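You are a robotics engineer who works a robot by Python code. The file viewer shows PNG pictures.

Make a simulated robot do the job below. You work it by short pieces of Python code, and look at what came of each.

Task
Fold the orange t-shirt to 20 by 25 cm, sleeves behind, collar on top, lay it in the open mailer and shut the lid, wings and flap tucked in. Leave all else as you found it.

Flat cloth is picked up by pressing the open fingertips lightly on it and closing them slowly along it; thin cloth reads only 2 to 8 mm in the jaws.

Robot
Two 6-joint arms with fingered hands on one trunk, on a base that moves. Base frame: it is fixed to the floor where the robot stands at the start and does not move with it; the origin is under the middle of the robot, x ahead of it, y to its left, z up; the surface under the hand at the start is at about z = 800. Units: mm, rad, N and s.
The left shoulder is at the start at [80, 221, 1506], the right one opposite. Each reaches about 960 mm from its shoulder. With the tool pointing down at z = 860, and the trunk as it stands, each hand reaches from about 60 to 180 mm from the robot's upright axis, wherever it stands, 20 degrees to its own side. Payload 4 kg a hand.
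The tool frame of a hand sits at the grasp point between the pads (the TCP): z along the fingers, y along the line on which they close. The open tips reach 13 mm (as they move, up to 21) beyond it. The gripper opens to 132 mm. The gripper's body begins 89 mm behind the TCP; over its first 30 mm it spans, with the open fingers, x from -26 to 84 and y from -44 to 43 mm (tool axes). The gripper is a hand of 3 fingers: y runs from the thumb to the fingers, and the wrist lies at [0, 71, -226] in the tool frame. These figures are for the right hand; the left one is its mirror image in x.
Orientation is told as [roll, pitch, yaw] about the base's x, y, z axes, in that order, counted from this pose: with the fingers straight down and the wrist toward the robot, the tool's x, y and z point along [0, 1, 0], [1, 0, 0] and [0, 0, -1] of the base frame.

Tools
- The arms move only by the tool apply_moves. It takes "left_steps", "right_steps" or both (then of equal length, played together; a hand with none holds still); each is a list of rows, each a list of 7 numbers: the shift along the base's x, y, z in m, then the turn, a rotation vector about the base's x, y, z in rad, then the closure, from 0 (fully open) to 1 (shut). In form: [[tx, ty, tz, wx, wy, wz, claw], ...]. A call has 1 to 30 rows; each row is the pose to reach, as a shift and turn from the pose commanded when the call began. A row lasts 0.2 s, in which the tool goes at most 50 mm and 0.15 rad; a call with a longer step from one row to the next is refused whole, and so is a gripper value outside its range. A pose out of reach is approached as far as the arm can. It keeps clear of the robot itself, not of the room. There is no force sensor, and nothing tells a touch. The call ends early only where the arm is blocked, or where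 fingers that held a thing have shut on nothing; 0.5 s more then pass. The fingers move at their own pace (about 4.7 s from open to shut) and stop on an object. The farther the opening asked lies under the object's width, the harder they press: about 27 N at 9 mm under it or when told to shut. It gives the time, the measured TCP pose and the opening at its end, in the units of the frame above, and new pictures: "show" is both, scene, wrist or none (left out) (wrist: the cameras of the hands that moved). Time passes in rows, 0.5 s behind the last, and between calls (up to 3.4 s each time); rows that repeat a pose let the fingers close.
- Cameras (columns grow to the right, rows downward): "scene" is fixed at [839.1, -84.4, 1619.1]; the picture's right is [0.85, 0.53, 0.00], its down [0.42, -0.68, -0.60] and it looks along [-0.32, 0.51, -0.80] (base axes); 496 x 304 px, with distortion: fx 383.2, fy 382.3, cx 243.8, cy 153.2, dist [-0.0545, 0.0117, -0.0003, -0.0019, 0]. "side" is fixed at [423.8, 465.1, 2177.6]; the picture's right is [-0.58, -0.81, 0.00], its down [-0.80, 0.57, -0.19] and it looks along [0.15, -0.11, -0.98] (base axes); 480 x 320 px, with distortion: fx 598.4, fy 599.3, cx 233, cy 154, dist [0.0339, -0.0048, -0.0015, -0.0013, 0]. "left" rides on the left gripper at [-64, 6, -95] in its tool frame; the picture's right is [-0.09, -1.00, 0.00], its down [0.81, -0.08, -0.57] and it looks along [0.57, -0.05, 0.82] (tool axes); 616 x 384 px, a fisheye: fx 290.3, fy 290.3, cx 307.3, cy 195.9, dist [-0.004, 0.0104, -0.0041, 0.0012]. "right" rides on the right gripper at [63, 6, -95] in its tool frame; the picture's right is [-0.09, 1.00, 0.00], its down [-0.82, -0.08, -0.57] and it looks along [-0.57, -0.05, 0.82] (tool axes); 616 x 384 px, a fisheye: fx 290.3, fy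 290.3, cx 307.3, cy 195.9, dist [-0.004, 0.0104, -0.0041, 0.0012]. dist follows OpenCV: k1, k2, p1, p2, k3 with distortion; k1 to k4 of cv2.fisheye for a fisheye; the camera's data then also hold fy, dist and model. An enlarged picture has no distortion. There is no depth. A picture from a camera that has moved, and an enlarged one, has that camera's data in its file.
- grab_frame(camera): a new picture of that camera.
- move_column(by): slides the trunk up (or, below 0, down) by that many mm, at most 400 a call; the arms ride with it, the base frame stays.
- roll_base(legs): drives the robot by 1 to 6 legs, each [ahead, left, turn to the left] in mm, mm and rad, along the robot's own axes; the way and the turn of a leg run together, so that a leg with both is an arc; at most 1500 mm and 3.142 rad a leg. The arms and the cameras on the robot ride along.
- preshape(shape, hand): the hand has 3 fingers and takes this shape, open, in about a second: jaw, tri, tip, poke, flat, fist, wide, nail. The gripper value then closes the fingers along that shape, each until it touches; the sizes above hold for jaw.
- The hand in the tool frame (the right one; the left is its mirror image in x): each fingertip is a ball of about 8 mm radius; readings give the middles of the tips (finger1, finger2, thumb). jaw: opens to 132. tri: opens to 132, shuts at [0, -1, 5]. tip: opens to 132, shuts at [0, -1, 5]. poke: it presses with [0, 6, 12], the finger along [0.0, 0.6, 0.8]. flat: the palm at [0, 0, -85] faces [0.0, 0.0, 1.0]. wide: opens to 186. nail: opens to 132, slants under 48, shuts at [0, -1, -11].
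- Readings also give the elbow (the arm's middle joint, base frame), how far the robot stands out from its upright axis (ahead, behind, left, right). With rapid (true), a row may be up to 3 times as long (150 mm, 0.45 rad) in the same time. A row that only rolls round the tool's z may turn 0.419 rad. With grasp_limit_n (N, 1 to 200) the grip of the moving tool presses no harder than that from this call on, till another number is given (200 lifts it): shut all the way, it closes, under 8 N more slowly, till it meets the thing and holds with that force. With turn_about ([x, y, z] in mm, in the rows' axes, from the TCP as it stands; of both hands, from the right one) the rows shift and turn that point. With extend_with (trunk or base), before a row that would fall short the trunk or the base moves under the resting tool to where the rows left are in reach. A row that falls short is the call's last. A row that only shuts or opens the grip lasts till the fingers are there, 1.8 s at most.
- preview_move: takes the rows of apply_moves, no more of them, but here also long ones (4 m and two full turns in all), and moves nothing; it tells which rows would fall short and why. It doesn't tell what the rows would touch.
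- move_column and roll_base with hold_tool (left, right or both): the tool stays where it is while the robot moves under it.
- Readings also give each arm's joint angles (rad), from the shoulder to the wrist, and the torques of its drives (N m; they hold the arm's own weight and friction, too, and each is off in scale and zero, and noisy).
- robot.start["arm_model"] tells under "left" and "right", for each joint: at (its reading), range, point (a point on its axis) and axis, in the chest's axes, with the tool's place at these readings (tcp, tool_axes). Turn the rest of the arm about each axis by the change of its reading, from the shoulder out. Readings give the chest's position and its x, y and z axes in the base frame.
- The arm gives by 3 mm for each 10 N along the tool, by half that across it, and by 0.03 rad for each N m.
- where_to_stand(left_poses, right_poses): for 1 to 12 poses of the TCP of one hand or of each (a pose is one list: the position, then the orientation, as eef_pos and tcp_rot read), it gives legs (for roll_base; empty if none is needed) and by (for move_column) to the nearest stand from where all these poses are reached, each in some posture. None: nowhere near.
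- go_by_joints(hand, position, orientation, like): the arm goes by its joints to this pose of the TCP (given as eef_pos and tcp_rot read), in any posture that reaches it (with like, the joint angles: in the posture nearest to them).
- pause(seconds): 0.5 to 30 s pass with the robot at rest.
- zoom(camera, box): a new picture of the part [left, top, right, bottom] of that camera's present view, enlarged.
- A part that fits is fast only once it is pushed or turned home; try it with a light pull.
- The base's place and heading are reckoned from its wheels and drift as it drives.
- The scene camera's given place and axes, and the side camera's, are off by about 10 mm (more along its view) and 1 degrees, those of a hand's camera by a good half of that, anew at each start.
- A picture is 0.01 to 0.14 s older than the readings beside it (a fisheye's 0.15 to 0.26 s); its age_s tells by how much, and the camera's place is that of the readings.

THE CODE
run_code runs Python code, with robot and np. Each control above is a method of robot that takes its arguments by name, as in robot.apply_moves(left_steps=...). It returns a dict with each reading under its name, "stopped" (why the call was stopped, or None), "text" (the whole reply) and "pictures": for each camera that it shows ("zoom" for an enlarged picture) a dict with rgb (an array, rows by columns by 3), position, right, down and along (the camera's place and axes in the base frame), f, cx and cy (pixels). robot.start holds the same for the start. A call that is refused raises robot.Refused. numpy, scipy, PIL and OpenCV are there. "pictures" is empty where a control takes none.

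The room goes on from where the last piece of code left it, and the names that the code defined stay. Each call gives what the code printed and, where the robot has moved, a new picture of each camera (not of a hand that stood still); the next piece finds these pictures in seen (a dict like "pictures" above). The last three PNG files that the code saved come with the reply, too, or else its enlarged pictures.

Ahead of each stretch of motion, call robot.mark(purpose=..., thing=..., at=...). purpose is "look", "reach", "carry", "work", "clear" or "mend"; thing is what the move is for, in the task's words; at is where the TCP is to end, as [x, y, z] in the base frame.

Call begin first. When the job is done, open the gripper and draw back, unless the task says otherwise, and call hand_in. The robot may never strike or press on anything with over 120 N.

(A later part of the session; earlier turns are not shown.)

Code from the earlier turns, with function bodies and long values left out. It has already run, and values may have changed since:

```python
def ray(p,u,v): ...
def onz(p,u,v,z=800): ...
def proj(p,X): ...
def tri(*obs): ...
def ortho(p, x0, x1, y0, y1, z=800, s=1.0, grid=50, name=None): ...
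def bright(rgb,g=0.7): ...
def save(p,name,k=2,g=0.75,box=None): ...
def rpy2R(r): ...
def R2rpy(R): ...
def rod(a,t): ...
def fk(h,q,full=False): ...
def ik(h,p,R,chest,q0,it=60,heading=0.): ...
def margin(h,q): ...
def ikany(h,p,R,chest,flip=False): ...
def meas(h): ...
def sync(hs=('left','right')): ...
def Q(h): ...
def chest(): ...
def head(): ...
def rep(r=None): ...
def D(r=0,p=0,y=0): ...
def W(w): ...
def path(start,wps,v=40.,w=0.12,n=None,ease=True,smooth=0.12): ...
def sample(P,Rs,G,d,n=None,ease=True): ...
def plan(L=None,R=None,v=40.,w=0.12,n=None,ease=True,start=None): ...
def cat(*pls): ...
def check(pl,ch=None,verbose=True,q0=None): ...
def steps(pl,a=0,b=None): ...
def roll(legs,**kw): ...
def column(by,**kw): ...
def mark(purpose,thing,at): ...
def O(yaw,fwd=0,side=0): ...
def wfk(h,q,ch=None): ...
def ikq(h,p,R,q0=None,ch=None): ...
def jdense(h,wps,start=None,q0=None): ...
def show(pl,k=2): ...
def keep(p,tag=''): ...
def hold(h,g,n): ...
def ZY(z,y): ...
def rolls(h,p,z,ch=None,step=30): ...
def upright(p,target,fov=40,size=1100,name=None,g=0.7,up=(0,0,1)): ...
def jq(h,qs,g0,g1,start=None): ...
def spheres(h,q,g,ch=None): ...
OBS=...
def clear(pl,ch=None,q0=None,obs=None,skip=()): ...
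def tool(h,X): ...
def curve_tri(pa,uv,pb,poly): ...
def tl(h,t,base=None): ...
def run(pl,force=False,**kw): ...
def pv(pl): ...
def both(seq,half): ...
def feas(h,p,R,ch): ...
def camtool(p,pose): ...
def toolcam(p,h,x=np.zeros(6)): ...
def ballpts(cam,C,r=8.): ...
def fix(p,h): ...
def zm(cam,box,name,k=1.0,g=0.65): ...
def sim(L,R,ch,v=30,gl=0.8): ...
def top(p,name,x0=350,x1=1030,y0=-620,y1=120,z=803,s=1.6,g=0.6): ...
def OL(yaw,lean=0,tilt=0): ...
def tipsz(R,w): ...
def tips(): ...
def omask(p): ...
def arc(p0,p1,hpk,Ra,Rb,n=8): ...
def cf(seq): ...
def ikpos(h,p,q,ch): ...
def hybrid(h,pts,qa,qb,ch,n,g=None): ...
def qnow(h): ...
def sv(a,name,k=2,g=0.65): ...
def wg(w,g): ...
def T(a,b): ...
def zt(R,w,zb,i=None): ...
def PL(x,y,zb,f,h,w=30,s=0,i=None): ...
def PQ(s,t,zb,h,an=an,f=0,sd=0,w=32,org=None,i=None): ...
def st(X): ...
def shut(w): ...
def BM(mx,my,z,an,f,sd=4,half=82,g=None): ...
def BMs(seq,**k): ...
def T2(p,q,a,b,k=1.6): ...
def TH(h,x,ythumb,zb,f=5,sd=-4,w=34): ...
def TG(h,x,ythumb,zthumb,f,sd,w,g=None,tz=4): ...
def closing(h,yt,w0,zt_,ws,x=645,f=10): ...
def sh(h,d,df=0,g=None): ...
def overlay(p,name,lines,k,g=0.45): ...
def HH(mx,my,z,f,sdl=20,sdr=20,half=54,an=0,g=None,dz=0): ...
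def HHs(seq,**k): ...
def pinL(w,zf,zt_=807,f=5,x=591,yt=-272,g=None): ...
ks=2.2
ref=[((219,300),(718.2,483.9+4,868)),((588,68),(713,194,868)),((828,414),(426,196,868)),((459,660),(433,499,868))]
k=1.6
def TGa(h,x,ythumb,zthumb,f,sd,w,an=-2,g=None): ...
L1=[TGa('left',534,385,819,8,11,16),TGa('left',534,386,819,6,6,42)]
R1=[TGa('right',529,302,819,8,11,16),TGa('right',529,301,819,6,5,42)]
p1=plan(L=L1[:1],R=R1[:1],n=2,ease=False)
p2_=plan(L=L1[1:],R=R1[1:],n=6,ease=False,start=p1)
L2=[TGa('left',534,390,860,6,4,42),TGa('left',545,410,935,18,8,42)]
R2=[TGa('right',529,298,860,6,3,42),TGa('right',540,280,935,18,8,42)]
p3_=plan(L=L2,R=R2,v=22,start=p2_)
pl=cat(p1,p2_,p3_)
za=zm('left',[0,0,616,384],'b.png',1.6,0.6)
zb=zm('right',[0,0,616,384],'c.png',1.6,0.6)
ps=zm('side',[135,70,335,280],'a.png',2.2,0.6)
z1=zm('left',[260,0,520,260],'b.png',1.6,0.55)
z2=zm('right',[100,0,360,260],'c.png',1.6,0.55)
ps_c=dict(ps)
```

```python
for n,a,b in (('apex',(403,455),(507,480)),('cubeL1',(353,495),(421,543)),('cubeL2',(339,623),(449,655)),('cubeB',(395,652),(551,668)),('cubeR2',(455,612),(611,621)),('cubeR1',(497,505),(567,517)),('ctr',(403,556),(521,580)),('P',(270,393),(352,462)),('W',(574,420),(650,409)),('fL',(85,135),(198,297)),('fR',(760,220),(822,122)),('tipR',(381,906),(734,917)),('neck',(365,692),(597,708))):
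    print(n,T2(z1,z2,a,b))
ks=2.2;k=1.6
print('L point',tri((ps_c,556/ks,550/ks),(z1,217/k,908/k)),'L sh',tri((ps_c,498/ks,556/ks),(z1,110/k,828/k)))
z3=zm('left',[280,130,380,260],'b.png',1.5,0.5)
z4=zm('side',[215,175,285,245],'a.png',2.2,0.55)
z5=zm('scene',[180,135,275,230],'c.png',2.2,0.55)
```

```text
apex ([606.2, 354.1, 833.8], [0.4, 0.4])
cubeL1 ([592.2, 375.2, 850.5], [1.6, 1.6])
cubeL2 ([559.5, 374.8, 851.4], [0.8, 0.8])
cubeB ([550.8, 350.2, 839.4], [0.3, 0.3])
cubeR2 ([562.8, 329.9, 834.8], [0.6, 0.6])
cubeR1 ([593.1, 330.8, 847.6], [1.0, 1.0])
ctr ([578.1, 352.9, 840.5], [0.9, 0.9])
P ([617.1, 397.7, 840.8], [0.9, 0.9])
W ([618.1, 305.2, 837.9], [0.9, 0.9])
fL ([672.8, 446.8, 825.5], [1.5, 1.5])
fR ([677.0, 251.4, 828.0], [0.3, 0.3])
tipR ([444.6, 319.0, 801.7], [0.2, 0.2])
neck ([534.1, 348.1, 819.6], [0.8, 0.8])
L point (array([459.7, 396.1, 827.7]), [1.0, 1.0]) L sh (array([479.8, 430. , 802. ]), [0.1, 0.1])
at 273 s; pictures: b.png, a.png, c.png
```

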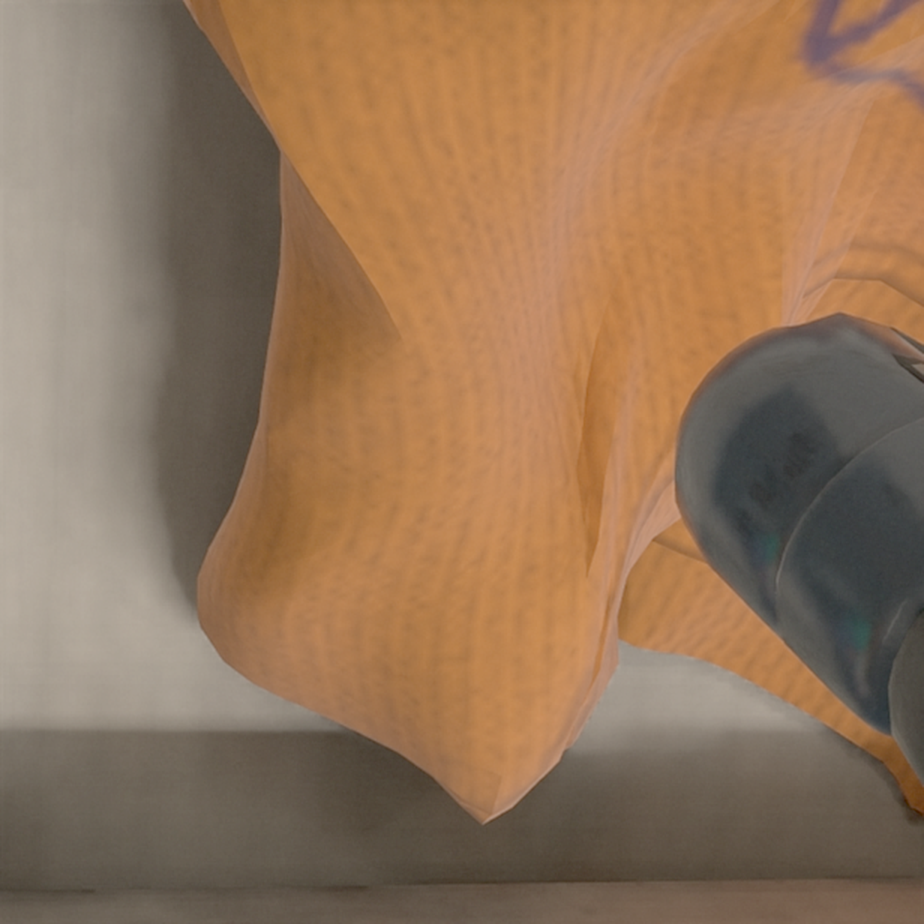

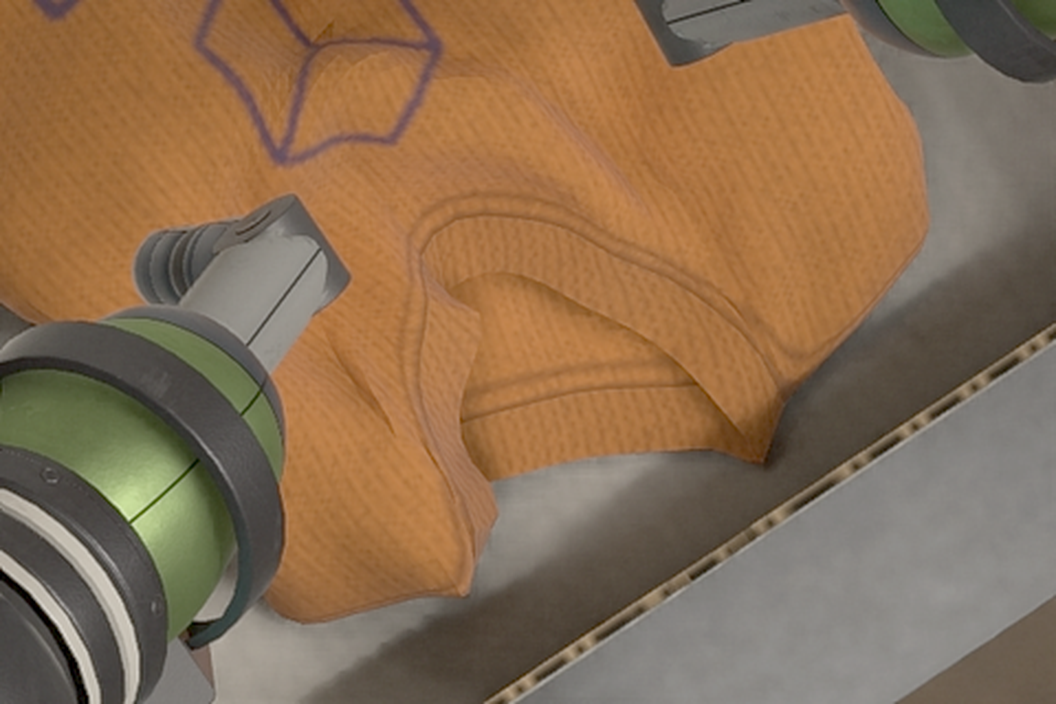

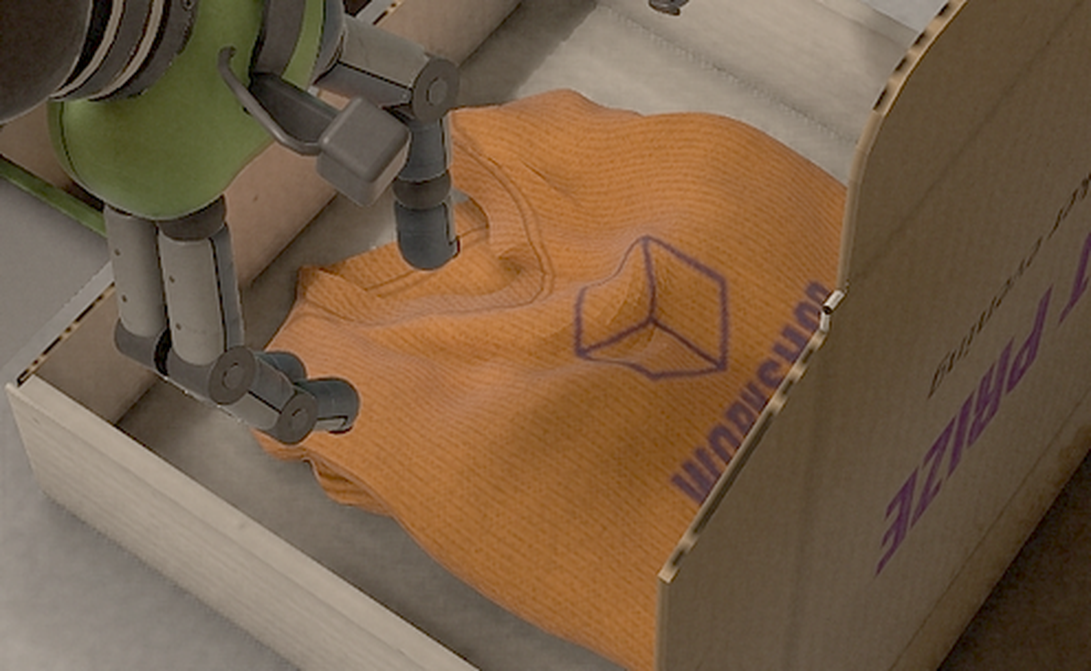

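```python
def FG(h,x,yf,zf,f,sd,w,an=-2):
    R=rod([0,0,1],np.radians(an))@(O(90,f,-sd) if h=='left' else O(-90,f,sd))
    t=R@np.array([0,w/2+8,5])
    return (np.array([x-t[0],yf-t[1],zf+8-t[2]]),R,W(w))
La=[TGa('left',578,380,875,4,2,32),TGa('left',580,380,821,2,1,32)]
Ra=[TGa('right',578,314,875,4,2,32),TGa('right',580,314,821,2,1,32)]
pA=plan(L=La,R=Ra,v=24)
Lb=[TGa('left',574,380,862,2,3,30),FG('left',505,414,852,2,9,26),FG('left',500,413,819,2,9,26)]
Rb=[TGa('right',574,314,862,2,3,30),FG('right',503,276,850,2,9,26),FG('right',498,277,819,2,9,26)]
pB=plan(L=Lb,R=Rb,v=24,start=pA)
pC=plan(L=[FG('left',498,430,819,2,8,26)],R=[FG('right',498,277,819,2,9,26)],n=4,start=pB)
Ld=[FG('left',500,430,865,4,7,26),(np.array([560,440,960.]),rod([0,0,1],np.radians(-2))@O(90,22,-6),W(26))]
Rd=[FG('right',500,277,865,4,7,26),(np.array([555,250,960.]),rod([0,0,1],np.radians(-2))@O(-90,22,6),W(26))]
pD=plan(L=Ld,R=Rd,v=28,start=pC)
pl=cat(pA,pB,pC,pD);check(pl);clear(pl);print(len(pl['left']))
```

```text
left 29 rows bad [] min margin 0.40 (23, 4) max dq 0.11 q [-0.02, -0.0, 1.95, 0.81, -1.55, 1.58]
right 29 rows bad [] min margin 0.54 (3, 4) max dq 0.12 q [-0.17, -0.02, 1.97, 0.7, -1.41, 1.74]
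clear {('left', 'table'): (19, 20, 'tip'), ('left', 'box'): (76, 7, 'cam'), ('left', 'lid'): (45, 7, 'cam'), ('left', 'wallL'): (15, 20, 'fing'), ('left', 'front'): (38, 20, 'fing'), ('right', 'table'): (19, 20, 'tip'), ('right', 'box'): (78, 7, 'cam'), ('right', 'lid'): (47, 7, 'cam'), ('right', 'wallR'): (27, 6, 'fing'), ('right', 'front'): (37, 21, 'fing')} arms (-6, 16, 'fing', 'fing')
29
at 273 s; pictures: none, as the robot has not moved
```

```python
La=[TGa('left',578,388,875,4,4,30),TGa('left',580,388,822,2,3,30)]
Ra=[TGa('right',578,304,875,4,4,30),TGa('right',580,304,822,2,3,30)]
pA=plan(L=La,R=Ra,v=24)
Lb=[TGa('left',574,388,862,2,5,24),FG('left',505,415,852,2,11,14),FG('left',500,414,819,2,11,14)]
Rb=[TGa('right',574,304,862,2,5,24),FG('right',503,273,850,2,11,14),FG('right',498,274,819,2,11,14)]
pB=plan(L=Lb,R=Rb,v=24,start=pA)
pC=plan(L=[FG('left',498,430,819,2,10,14)],R=[FG('right',498,274,819,2,11,14)],n=4,start=pB)
Ld=[FG('left',500,430,865,4,8,16),(np.array([560,440,960.]),rod([0,0,1],np.radians(-2))@O(90,22,-6),W(26))]
Rd=[FG('right',500,274,865,4,8,16),(np.array([555,250,960.]),rod([0,0,1],np.radians(-2))@O(-90,22,6),W(26))]
pD=plan(L=Ld,R=Rd,v=28,start=pC)
pl=cat(pA,pB,pC,pD);check(pl);clear(pl);print(len(pl['left']))
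mark('work','orange t-shirt: pat it flat in the mailer',Lb[-1][0])
r=run(pl)
z1=zm('left',[260,0,520,290],'b.png',1.6,0.55)
z2=zm('right',[100,0,360,290],'c.png',1.6,0.55)
ps=zm('side',[135,70,335,280],'a.png',2.2,0.6)
ps_c=dict(ps);ps_c['position']=np.array(ps['position'])-[14,4,0]
top(ps_c,'a.png',400,740,180,510,820,2.8)
```

```text
left 29 rows bad [] min margin 0.39 (23, 4) max dq 0.11 q [-0.02, -0.0, 1.95, 0.81, -1.55, 1.58]
right 29 rows bad [] min margin 0.54 (3, 4) max dq 0.12 q [-0.17, -0.02, 1.97, 0.7, -1.41, 1.74]
clear {('left', 'table'): (18, 7, 'tip'), ('left', 'box'): (76, 7, 'cam'), ('left', 'lid'): (45, 7, 'cam'), ('left', 'wallL'): (11, 20, 'fing'), ('left', 'front'): (39, 21, 'fing'), ('right', 'table'): (18, 7, 'tip'), ('right', 'box'): (78, 7, 'cam'), ('right', 'lid'): (47, 7, 'cam'), ('right', 'wallR'): (17, 6, 'fing'), ('right', 'front'): (36, 16, 'fing')} arms (19, 16, 'fing', 'fing')
29
t 279.5 stopped None base [30.1, 321.4, 0.007] chest [33.7, 319.9, 1445.1]
  left [559.9, 441.2, 959.9] [-21.9   6.   88. ] w 25.1 q [-0.02, -0.0, 0.0, 1.96, 0.8, -1.56, 1.58] cmd [560. 440. 960.]
  right [555.1, 251.6, 960.2] [ 21.9   5.9 -92. ] w 25.7 q [-0.17, -0.03, 0.0, 1.98, 0.7, -1.41, 1.74] cmd [555. 250. 960.]
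at 280 s; pictures: scene, right, left, side, b.png, c.png, a.png
```

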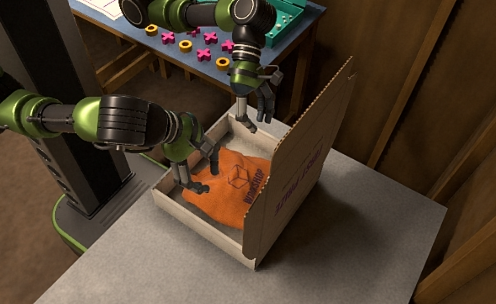

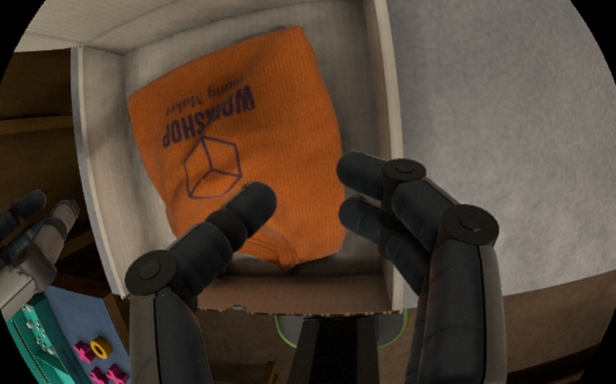

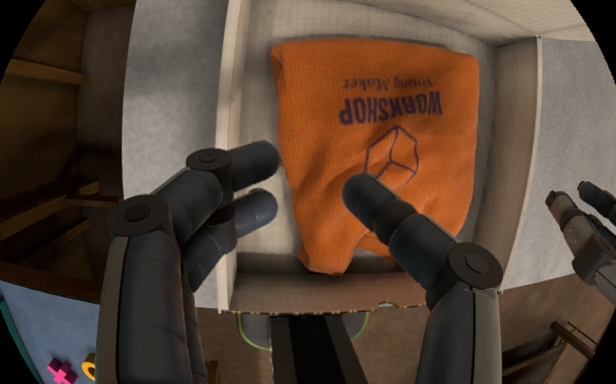

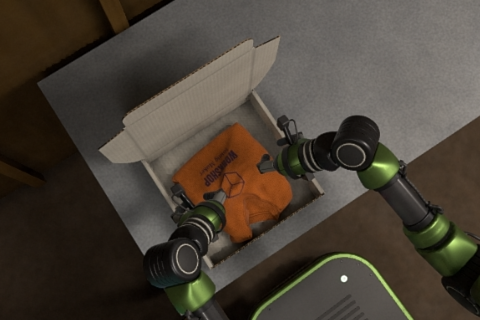

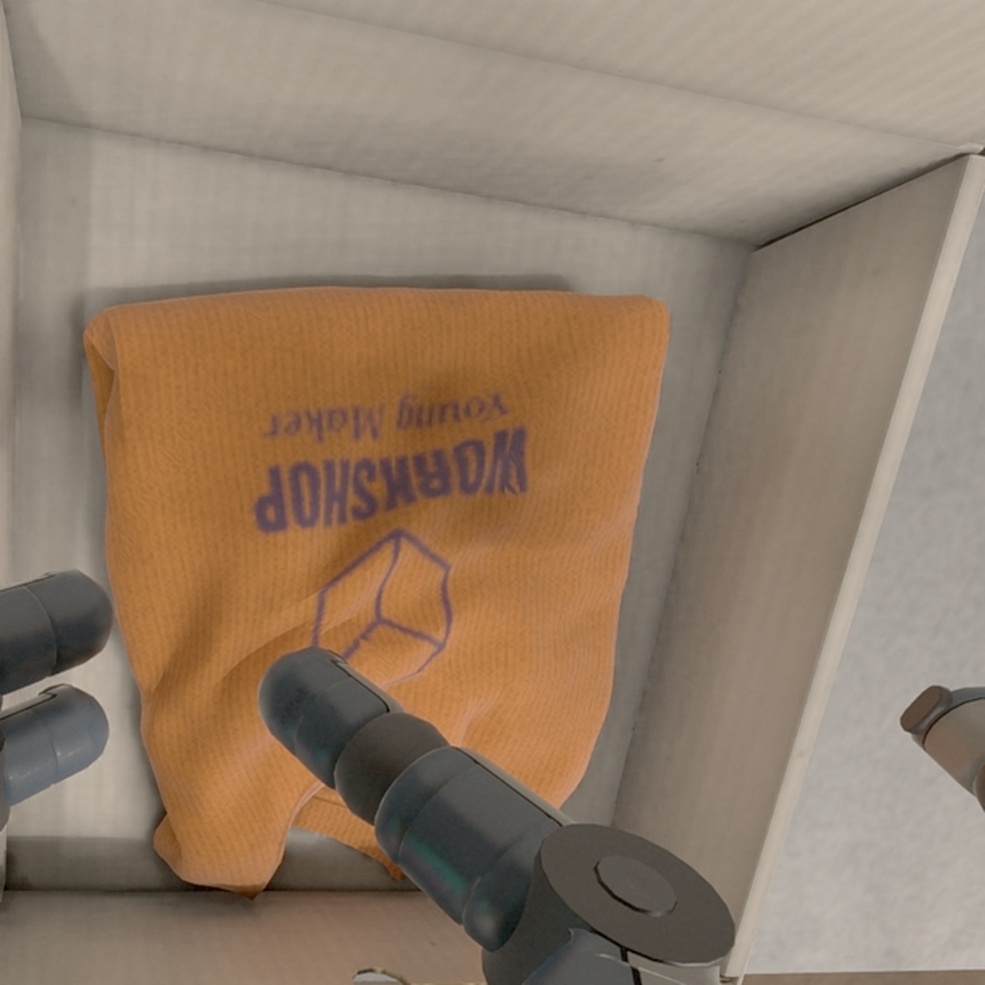

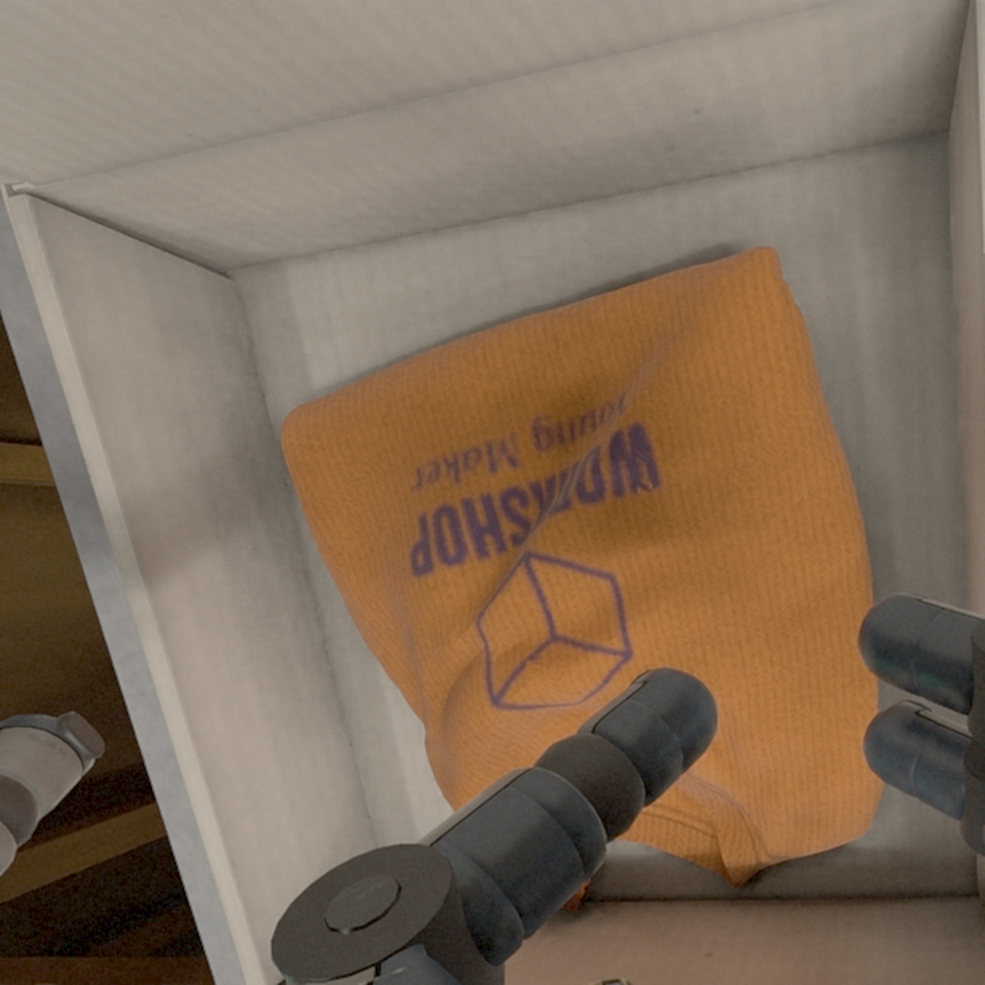

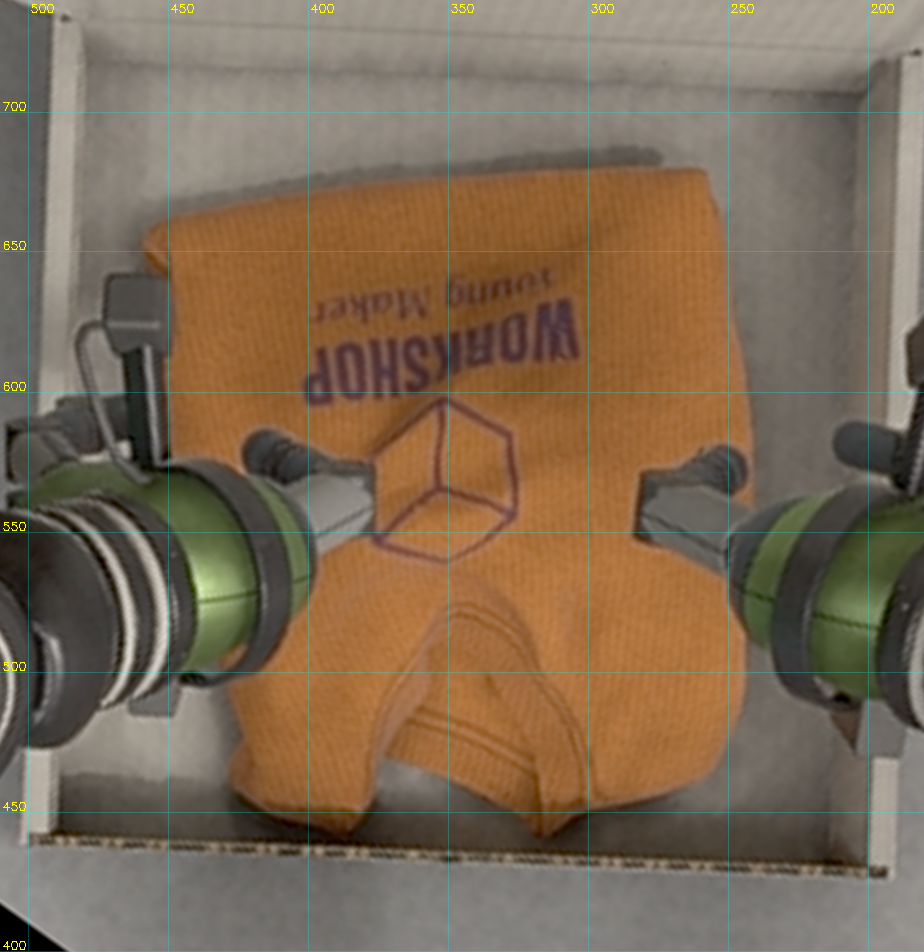

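```python
for n,a,b in (('apex',(399,533),(527,553)),('cubeL1',(321,597),(478,622)),('cubeR2',(441,643),(630,653)),('cubeR1',(447,567),(613,577)),('ctr',(379,621),(553,640)),('P',(262,527),(417,572)),('W',(524,490),(658,486)),('r',(265,433),(415,485)),('fL',(92,320),(287,420)),('fR',(665,303),(772,249)),('tipR',(398,878),(738,885)),('tipL',(252,897),(574,910))):
    print(n,T2(z1,z2,a,b))
z5=zm('scene',[175,135,275,235],'c.png',2.2,0.55)
z4=zm('side',[165,115,305,255],'a.png',2.2,0.55)
z3=zm('left',[260,130,380,290],'b.png',1.5,0.5)
```

```text
apex ([593.4, 353.7, 846.5], [0.3, 0.3])
cubeL1 ([571.3, 378.3, 845.2], [0.2, 0.2])
cubeR2 ([554.5, 326.9, 836.4], [0.9, 0.9])
cubeR1 ([582.2, 328.6, 835.9], [0.9, 0.9])
ctr ([562.4, 353.9, 839.9], [0.7, 0.7])
P ([592.4, 400.1, 841.5], [0.7, 0.7])
W ([610.4, 305.8, 839.2], [0.7, 0.7])
r ([623.5, 399.4, 832.4], [0.7, 0.7])
fL ([657.0, 458.1, 816.6], [0.9, 0.9])
fR ([677.2, 258.8, 831.4], [0.3, 0.3])
tipR ([439.2, 310.2, 799.1], [0.1, 0.1])
tipL ([437.9, 383.6, 812.1], [0.4, 0.4])
at 280 s; pictures: c.png, a.png, b.png
```

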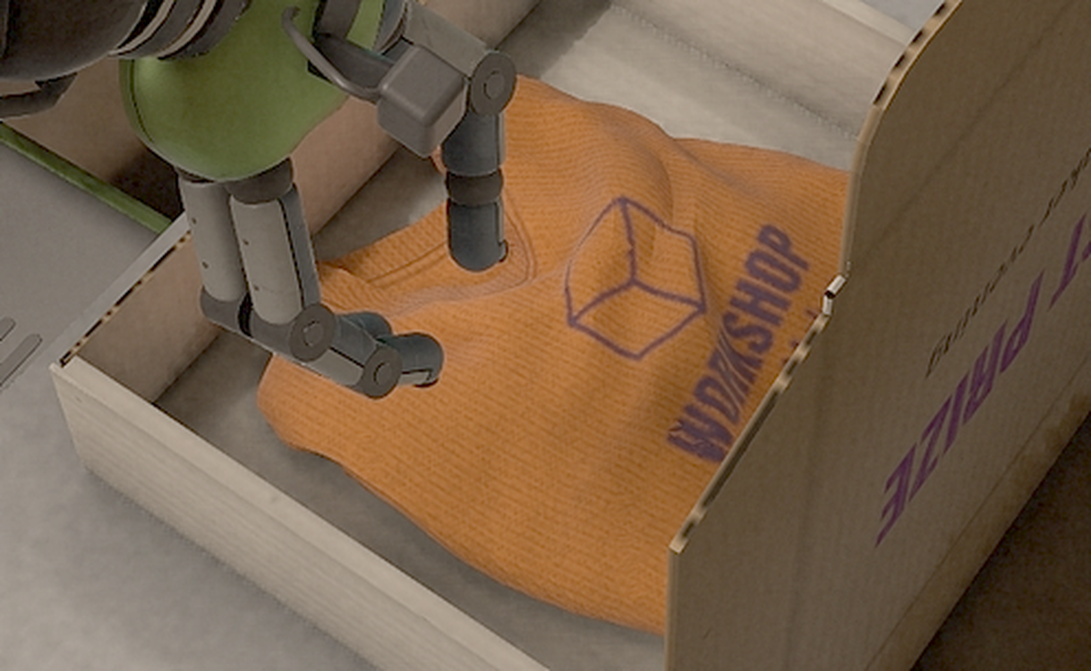

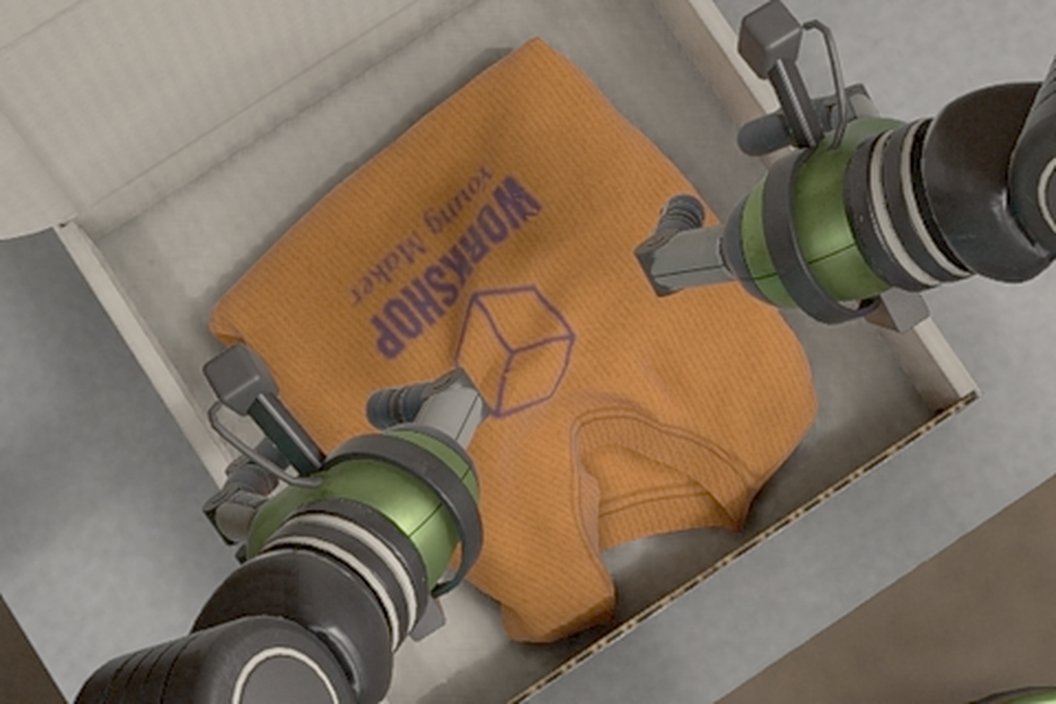

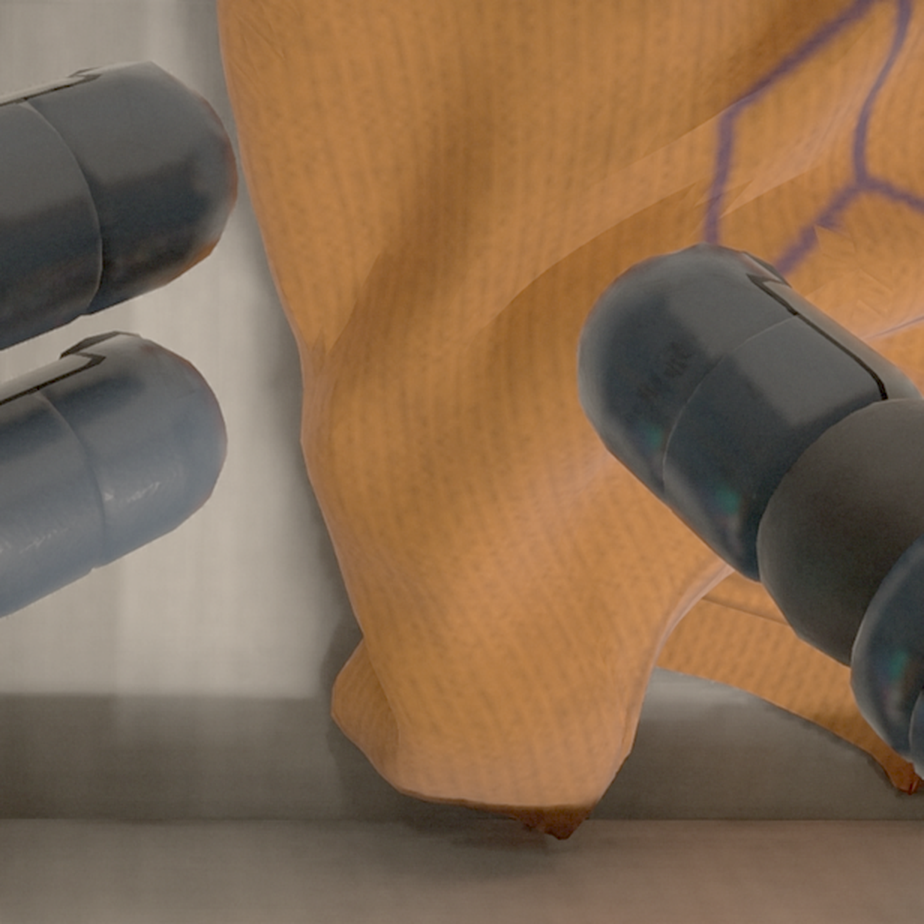

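```python
def PT(h,x,y,zb,f,sd,w,an=-2):
    R=rod([0,0,1],np.radians(an))@(O(90,f,-sd) if h=='left' else O(-90,f,sd))
    T_=np.array([[12,w/2+8,4],[-12,w/2+8,4],[0,-w/2-9,3]])@R.T
    t=T_[T_[:,2].argmin()]
    return (np.array([x-t[0],y-t[1],zb+8-t[2]]),R,W(w))
La=[PT('left',628,436,885,28,-6,8),PT('left',634,436,845,30,-8,8),PT('left',635,436,813.5,30,-8,8)]
Ra=[PT('right',497,272,885,8,9,14),PT('right',495,273,845,4,10,14),PT('right',495,273,815,3,10,14)]
pA=plan(L=La,R=Ra,v=24)
pB=plan(L=[PT('left',671,437,813.5,30,-8,8)],R=[PT('right',505,271,815,3,10,14)],n=6,start=pA)
Lc=[PT('left',671,437,850,30,-8,8),PT('left',665,437,890,30,-6,8),(np.array([600,470,1010.]),O(80,32,-4),W(24))]
Rc=[PT('right',505,271,850,3,10,14),PT('right',510,268,890,8,9,14),(np.array([590,215,1010.]),O(-84,32,4),W(24))]
pC=plan(L=Lc,R=Rc,v=30,start=pB)
pl=cat(pA,pB,pC);check(pl);clear(pl);print(len(pl['left']));pv(pl)
```

```text
left 26 rows bad [] min margin 0.38 (25, 4) max dq 0.10 q [0.03, 0.06, 2.0, 0.77, -1.63, 1.4]
right 26 rows bad [] min margin 0.49 (25, 4) max dq 0.10 q [-0.08, 0.02, 2.04, 0.71, -1.51, 1.53]
clear {('left', 'table'): (13, 15, 'tip'), ('left', 'box'): (12, 17, 'tip'), ('left', 'lid'): (3, 15, 'cam'), ('left', 'wallL'): (13, 16, 'fing'), ('right', 'table'): (14, 9, 'tip'), ('right', 'lid'): (95, 25, 'tip'), ('right', 'wallR'): (23, 16, 'fing'), ('right', 'front'): (44, 9, 'fing')} arms (75, 7, 'palm', 'fing')
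26
['every row is in reach']
at 280 s; pictures: scene, side
```

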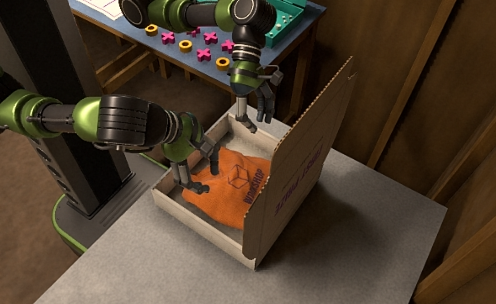

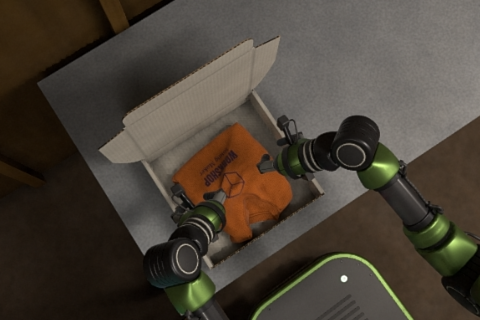

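```python
La=[PT('left',628,436,885,32,-6,8),PT('left',634,436,845,36,-8,8),PT('left',635,436,813.5,37,-8,8)]
pA=plan(L=La,R=Ra,v=24)
pB=plan(L=[PT('left',670,437,813.5,37,-8,8)],R=[PT('right',505,271,815,3,10,14)],n=6,start=pA)
Lc=[PT('left',670,437,850,37,-8,8),PT('left',662,437,890,36,-6,8),(np.array([600,470,1010.]),O(80,32,-4),W(24))]
pC=plan(L=Lc,R=Rc,v=30,start=pB)
pl=cat(pA,pB,pC);check(pl);clear(pl)
mark('mend','orange t-shirt: draw it back from the front wall',pB['left'][-1][0])
r=run(pl)
z1=zm('left',[0,0,616,384],'b.png',1.6,0.6)
z2=zm('right',[0,0,616,384],'c.png',1.6,0.6)
ps=zm('side',[135,70,335,280],'a.png',2.2,0.6)
ps_c=dict(ps);ps_c['position']=np.array(ps['position'])-[14,4,0]
top(ps_c,'a.png',400,740,180,510,820,2.8)
```

```text
left 26 rows bad [] min margin 0.38 (25, 4) max dq 0.09 q [0.03, 0.06, 2.0, 0.77, -1.63, 1.4]
right 26 rows bad [] min margin 0.49 (25, 4) max dq 0.10 q [-0.08, 0.02, 2.04, 0.71, -1.51, 1.53]
clear {('left', 'table'): (13, 15, 'tip'), ('left', 'box'): (14, 15, 'tip'), ('left', 'lid'): (13, 17, 'tip'), ('left', 'wallL'): (12, 14, 'fing'), ('left', 'front'): (98, 9, 'wrist'), ('right', 'table'): (14, 9, 'tip'), ('right', 'lid'): (95, 25, 'tip'), ('right', 'wallR'): (23, 16, 'fing'), ('right', 'front'): (44, 9, 'fing')} arms (67, 9, 'palm', 'fing')
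t 285.3 stopped None base [30.1, 321.4, 0.007] chest [33.9, 319.9, 1445.1]
  left [599.9, 471.5, 1009.5] [-32.2  -1.1  81.6] w 23.8 q [0.03, 0.06, 0.0, 2.01, 0.77, -1.63, 1.4] cmd [ 600.  470. 1010.]
  right [589.9, 216.7, 1009.9] [ 32.2   0.8 -85.1] w 22.8 q [-0.09, 0.02, 0.0, 2.05, 0.71, -1.51, 1.54] cmd [ 590.  215. 1010.]
at 285 s; pictures: scene, right, left, side, b.png, c.png, a.png
```

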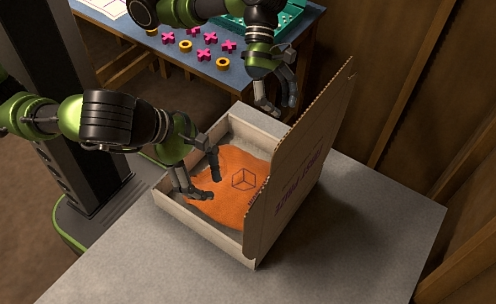

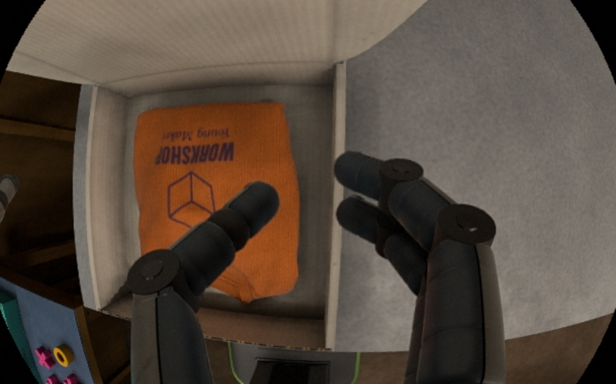

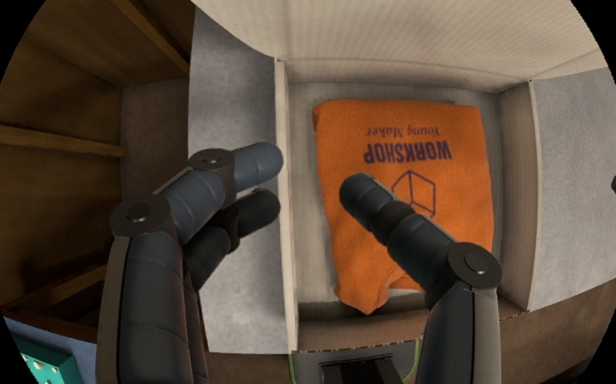

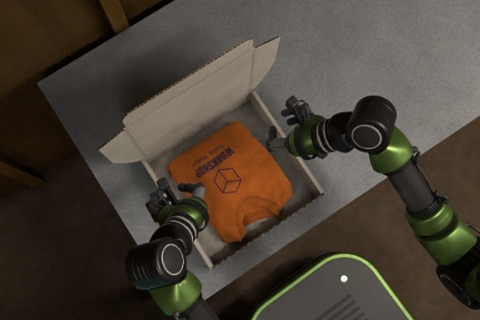

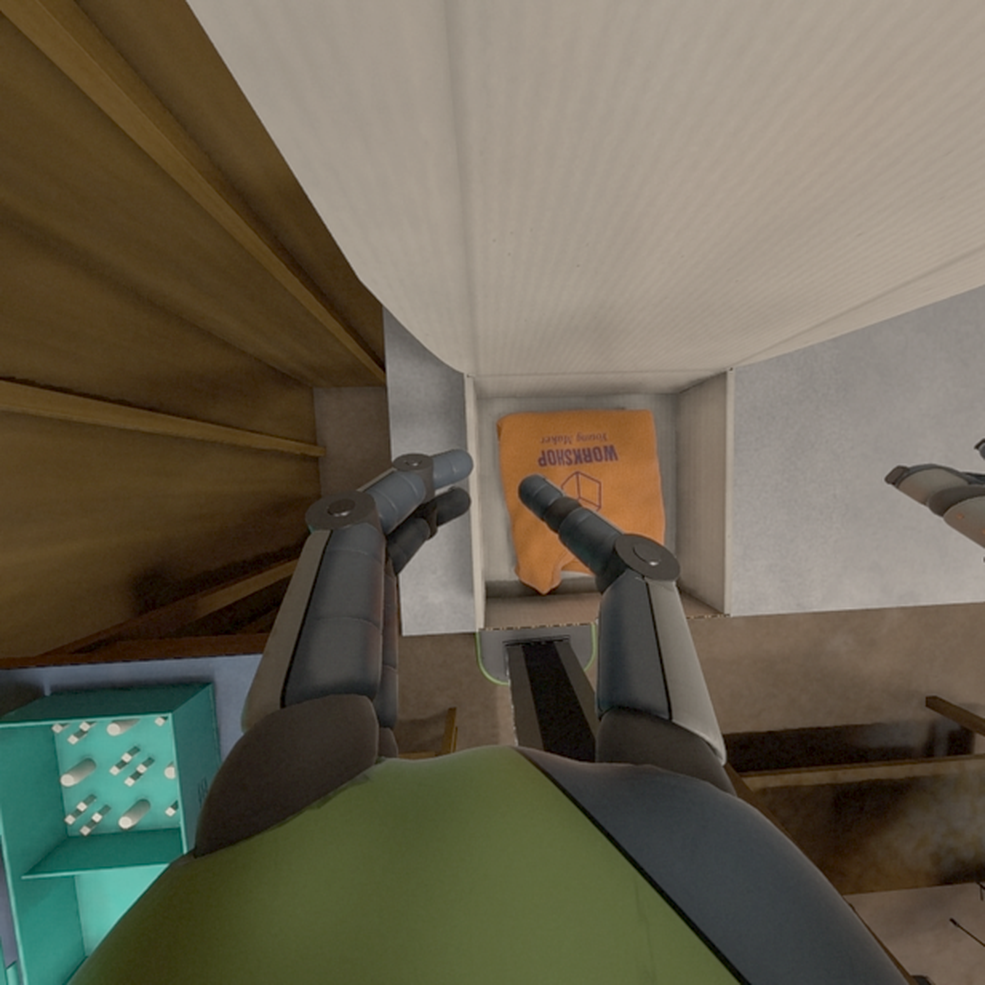

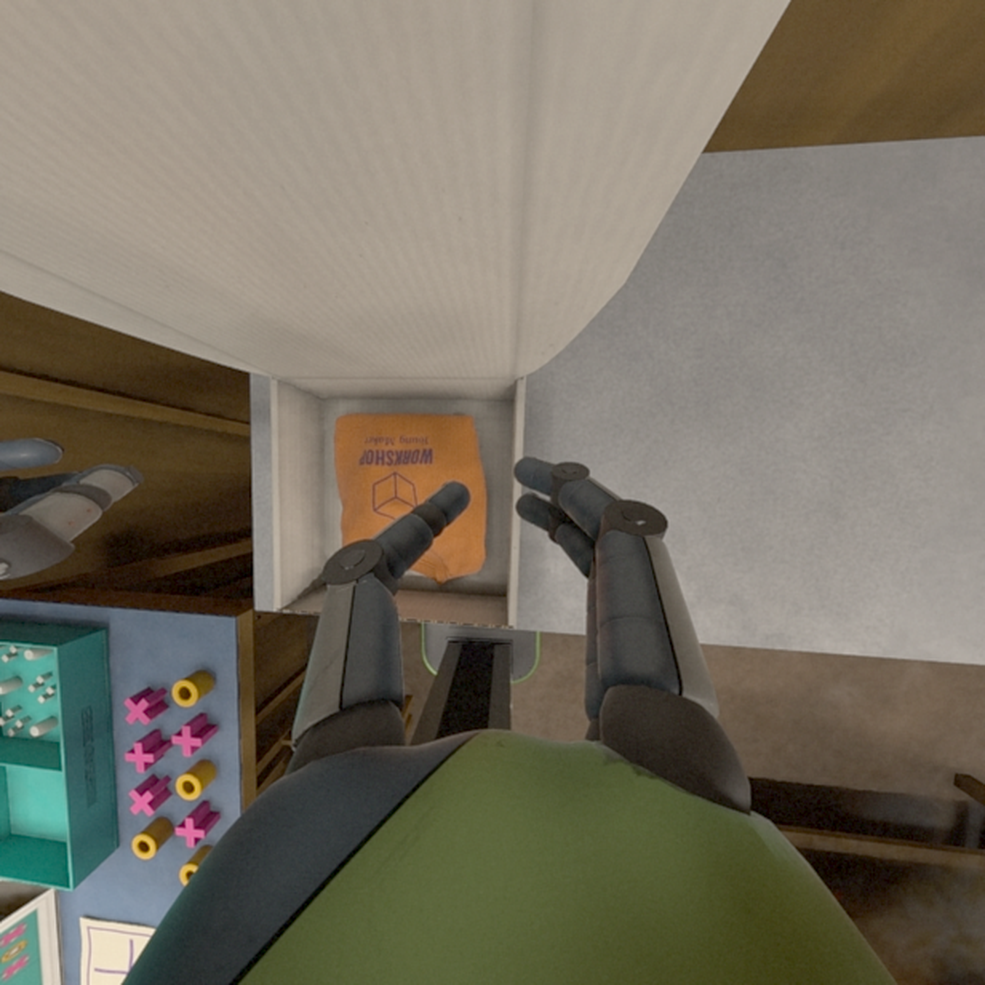

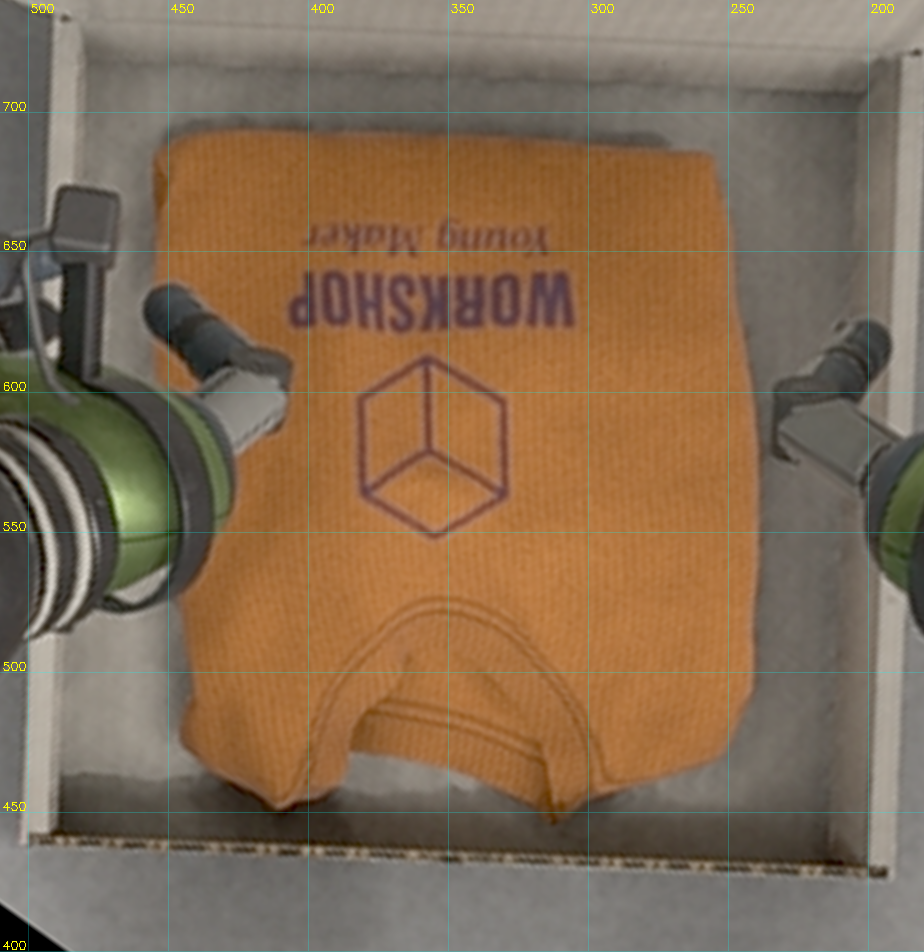

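```python
y1=zm('left',[290,70,540,330],'b.png',1.6,0.6)
y2=zm('right',[90,70,340,330],'c.png',1.6,0.6)
S2=zm('scene',[225,45,375,280],'a.png',2.4,0.6)
WIDE1=(z1,z2)
```

```text
at 285 s; pictures: b.png, c.png, a.png
```

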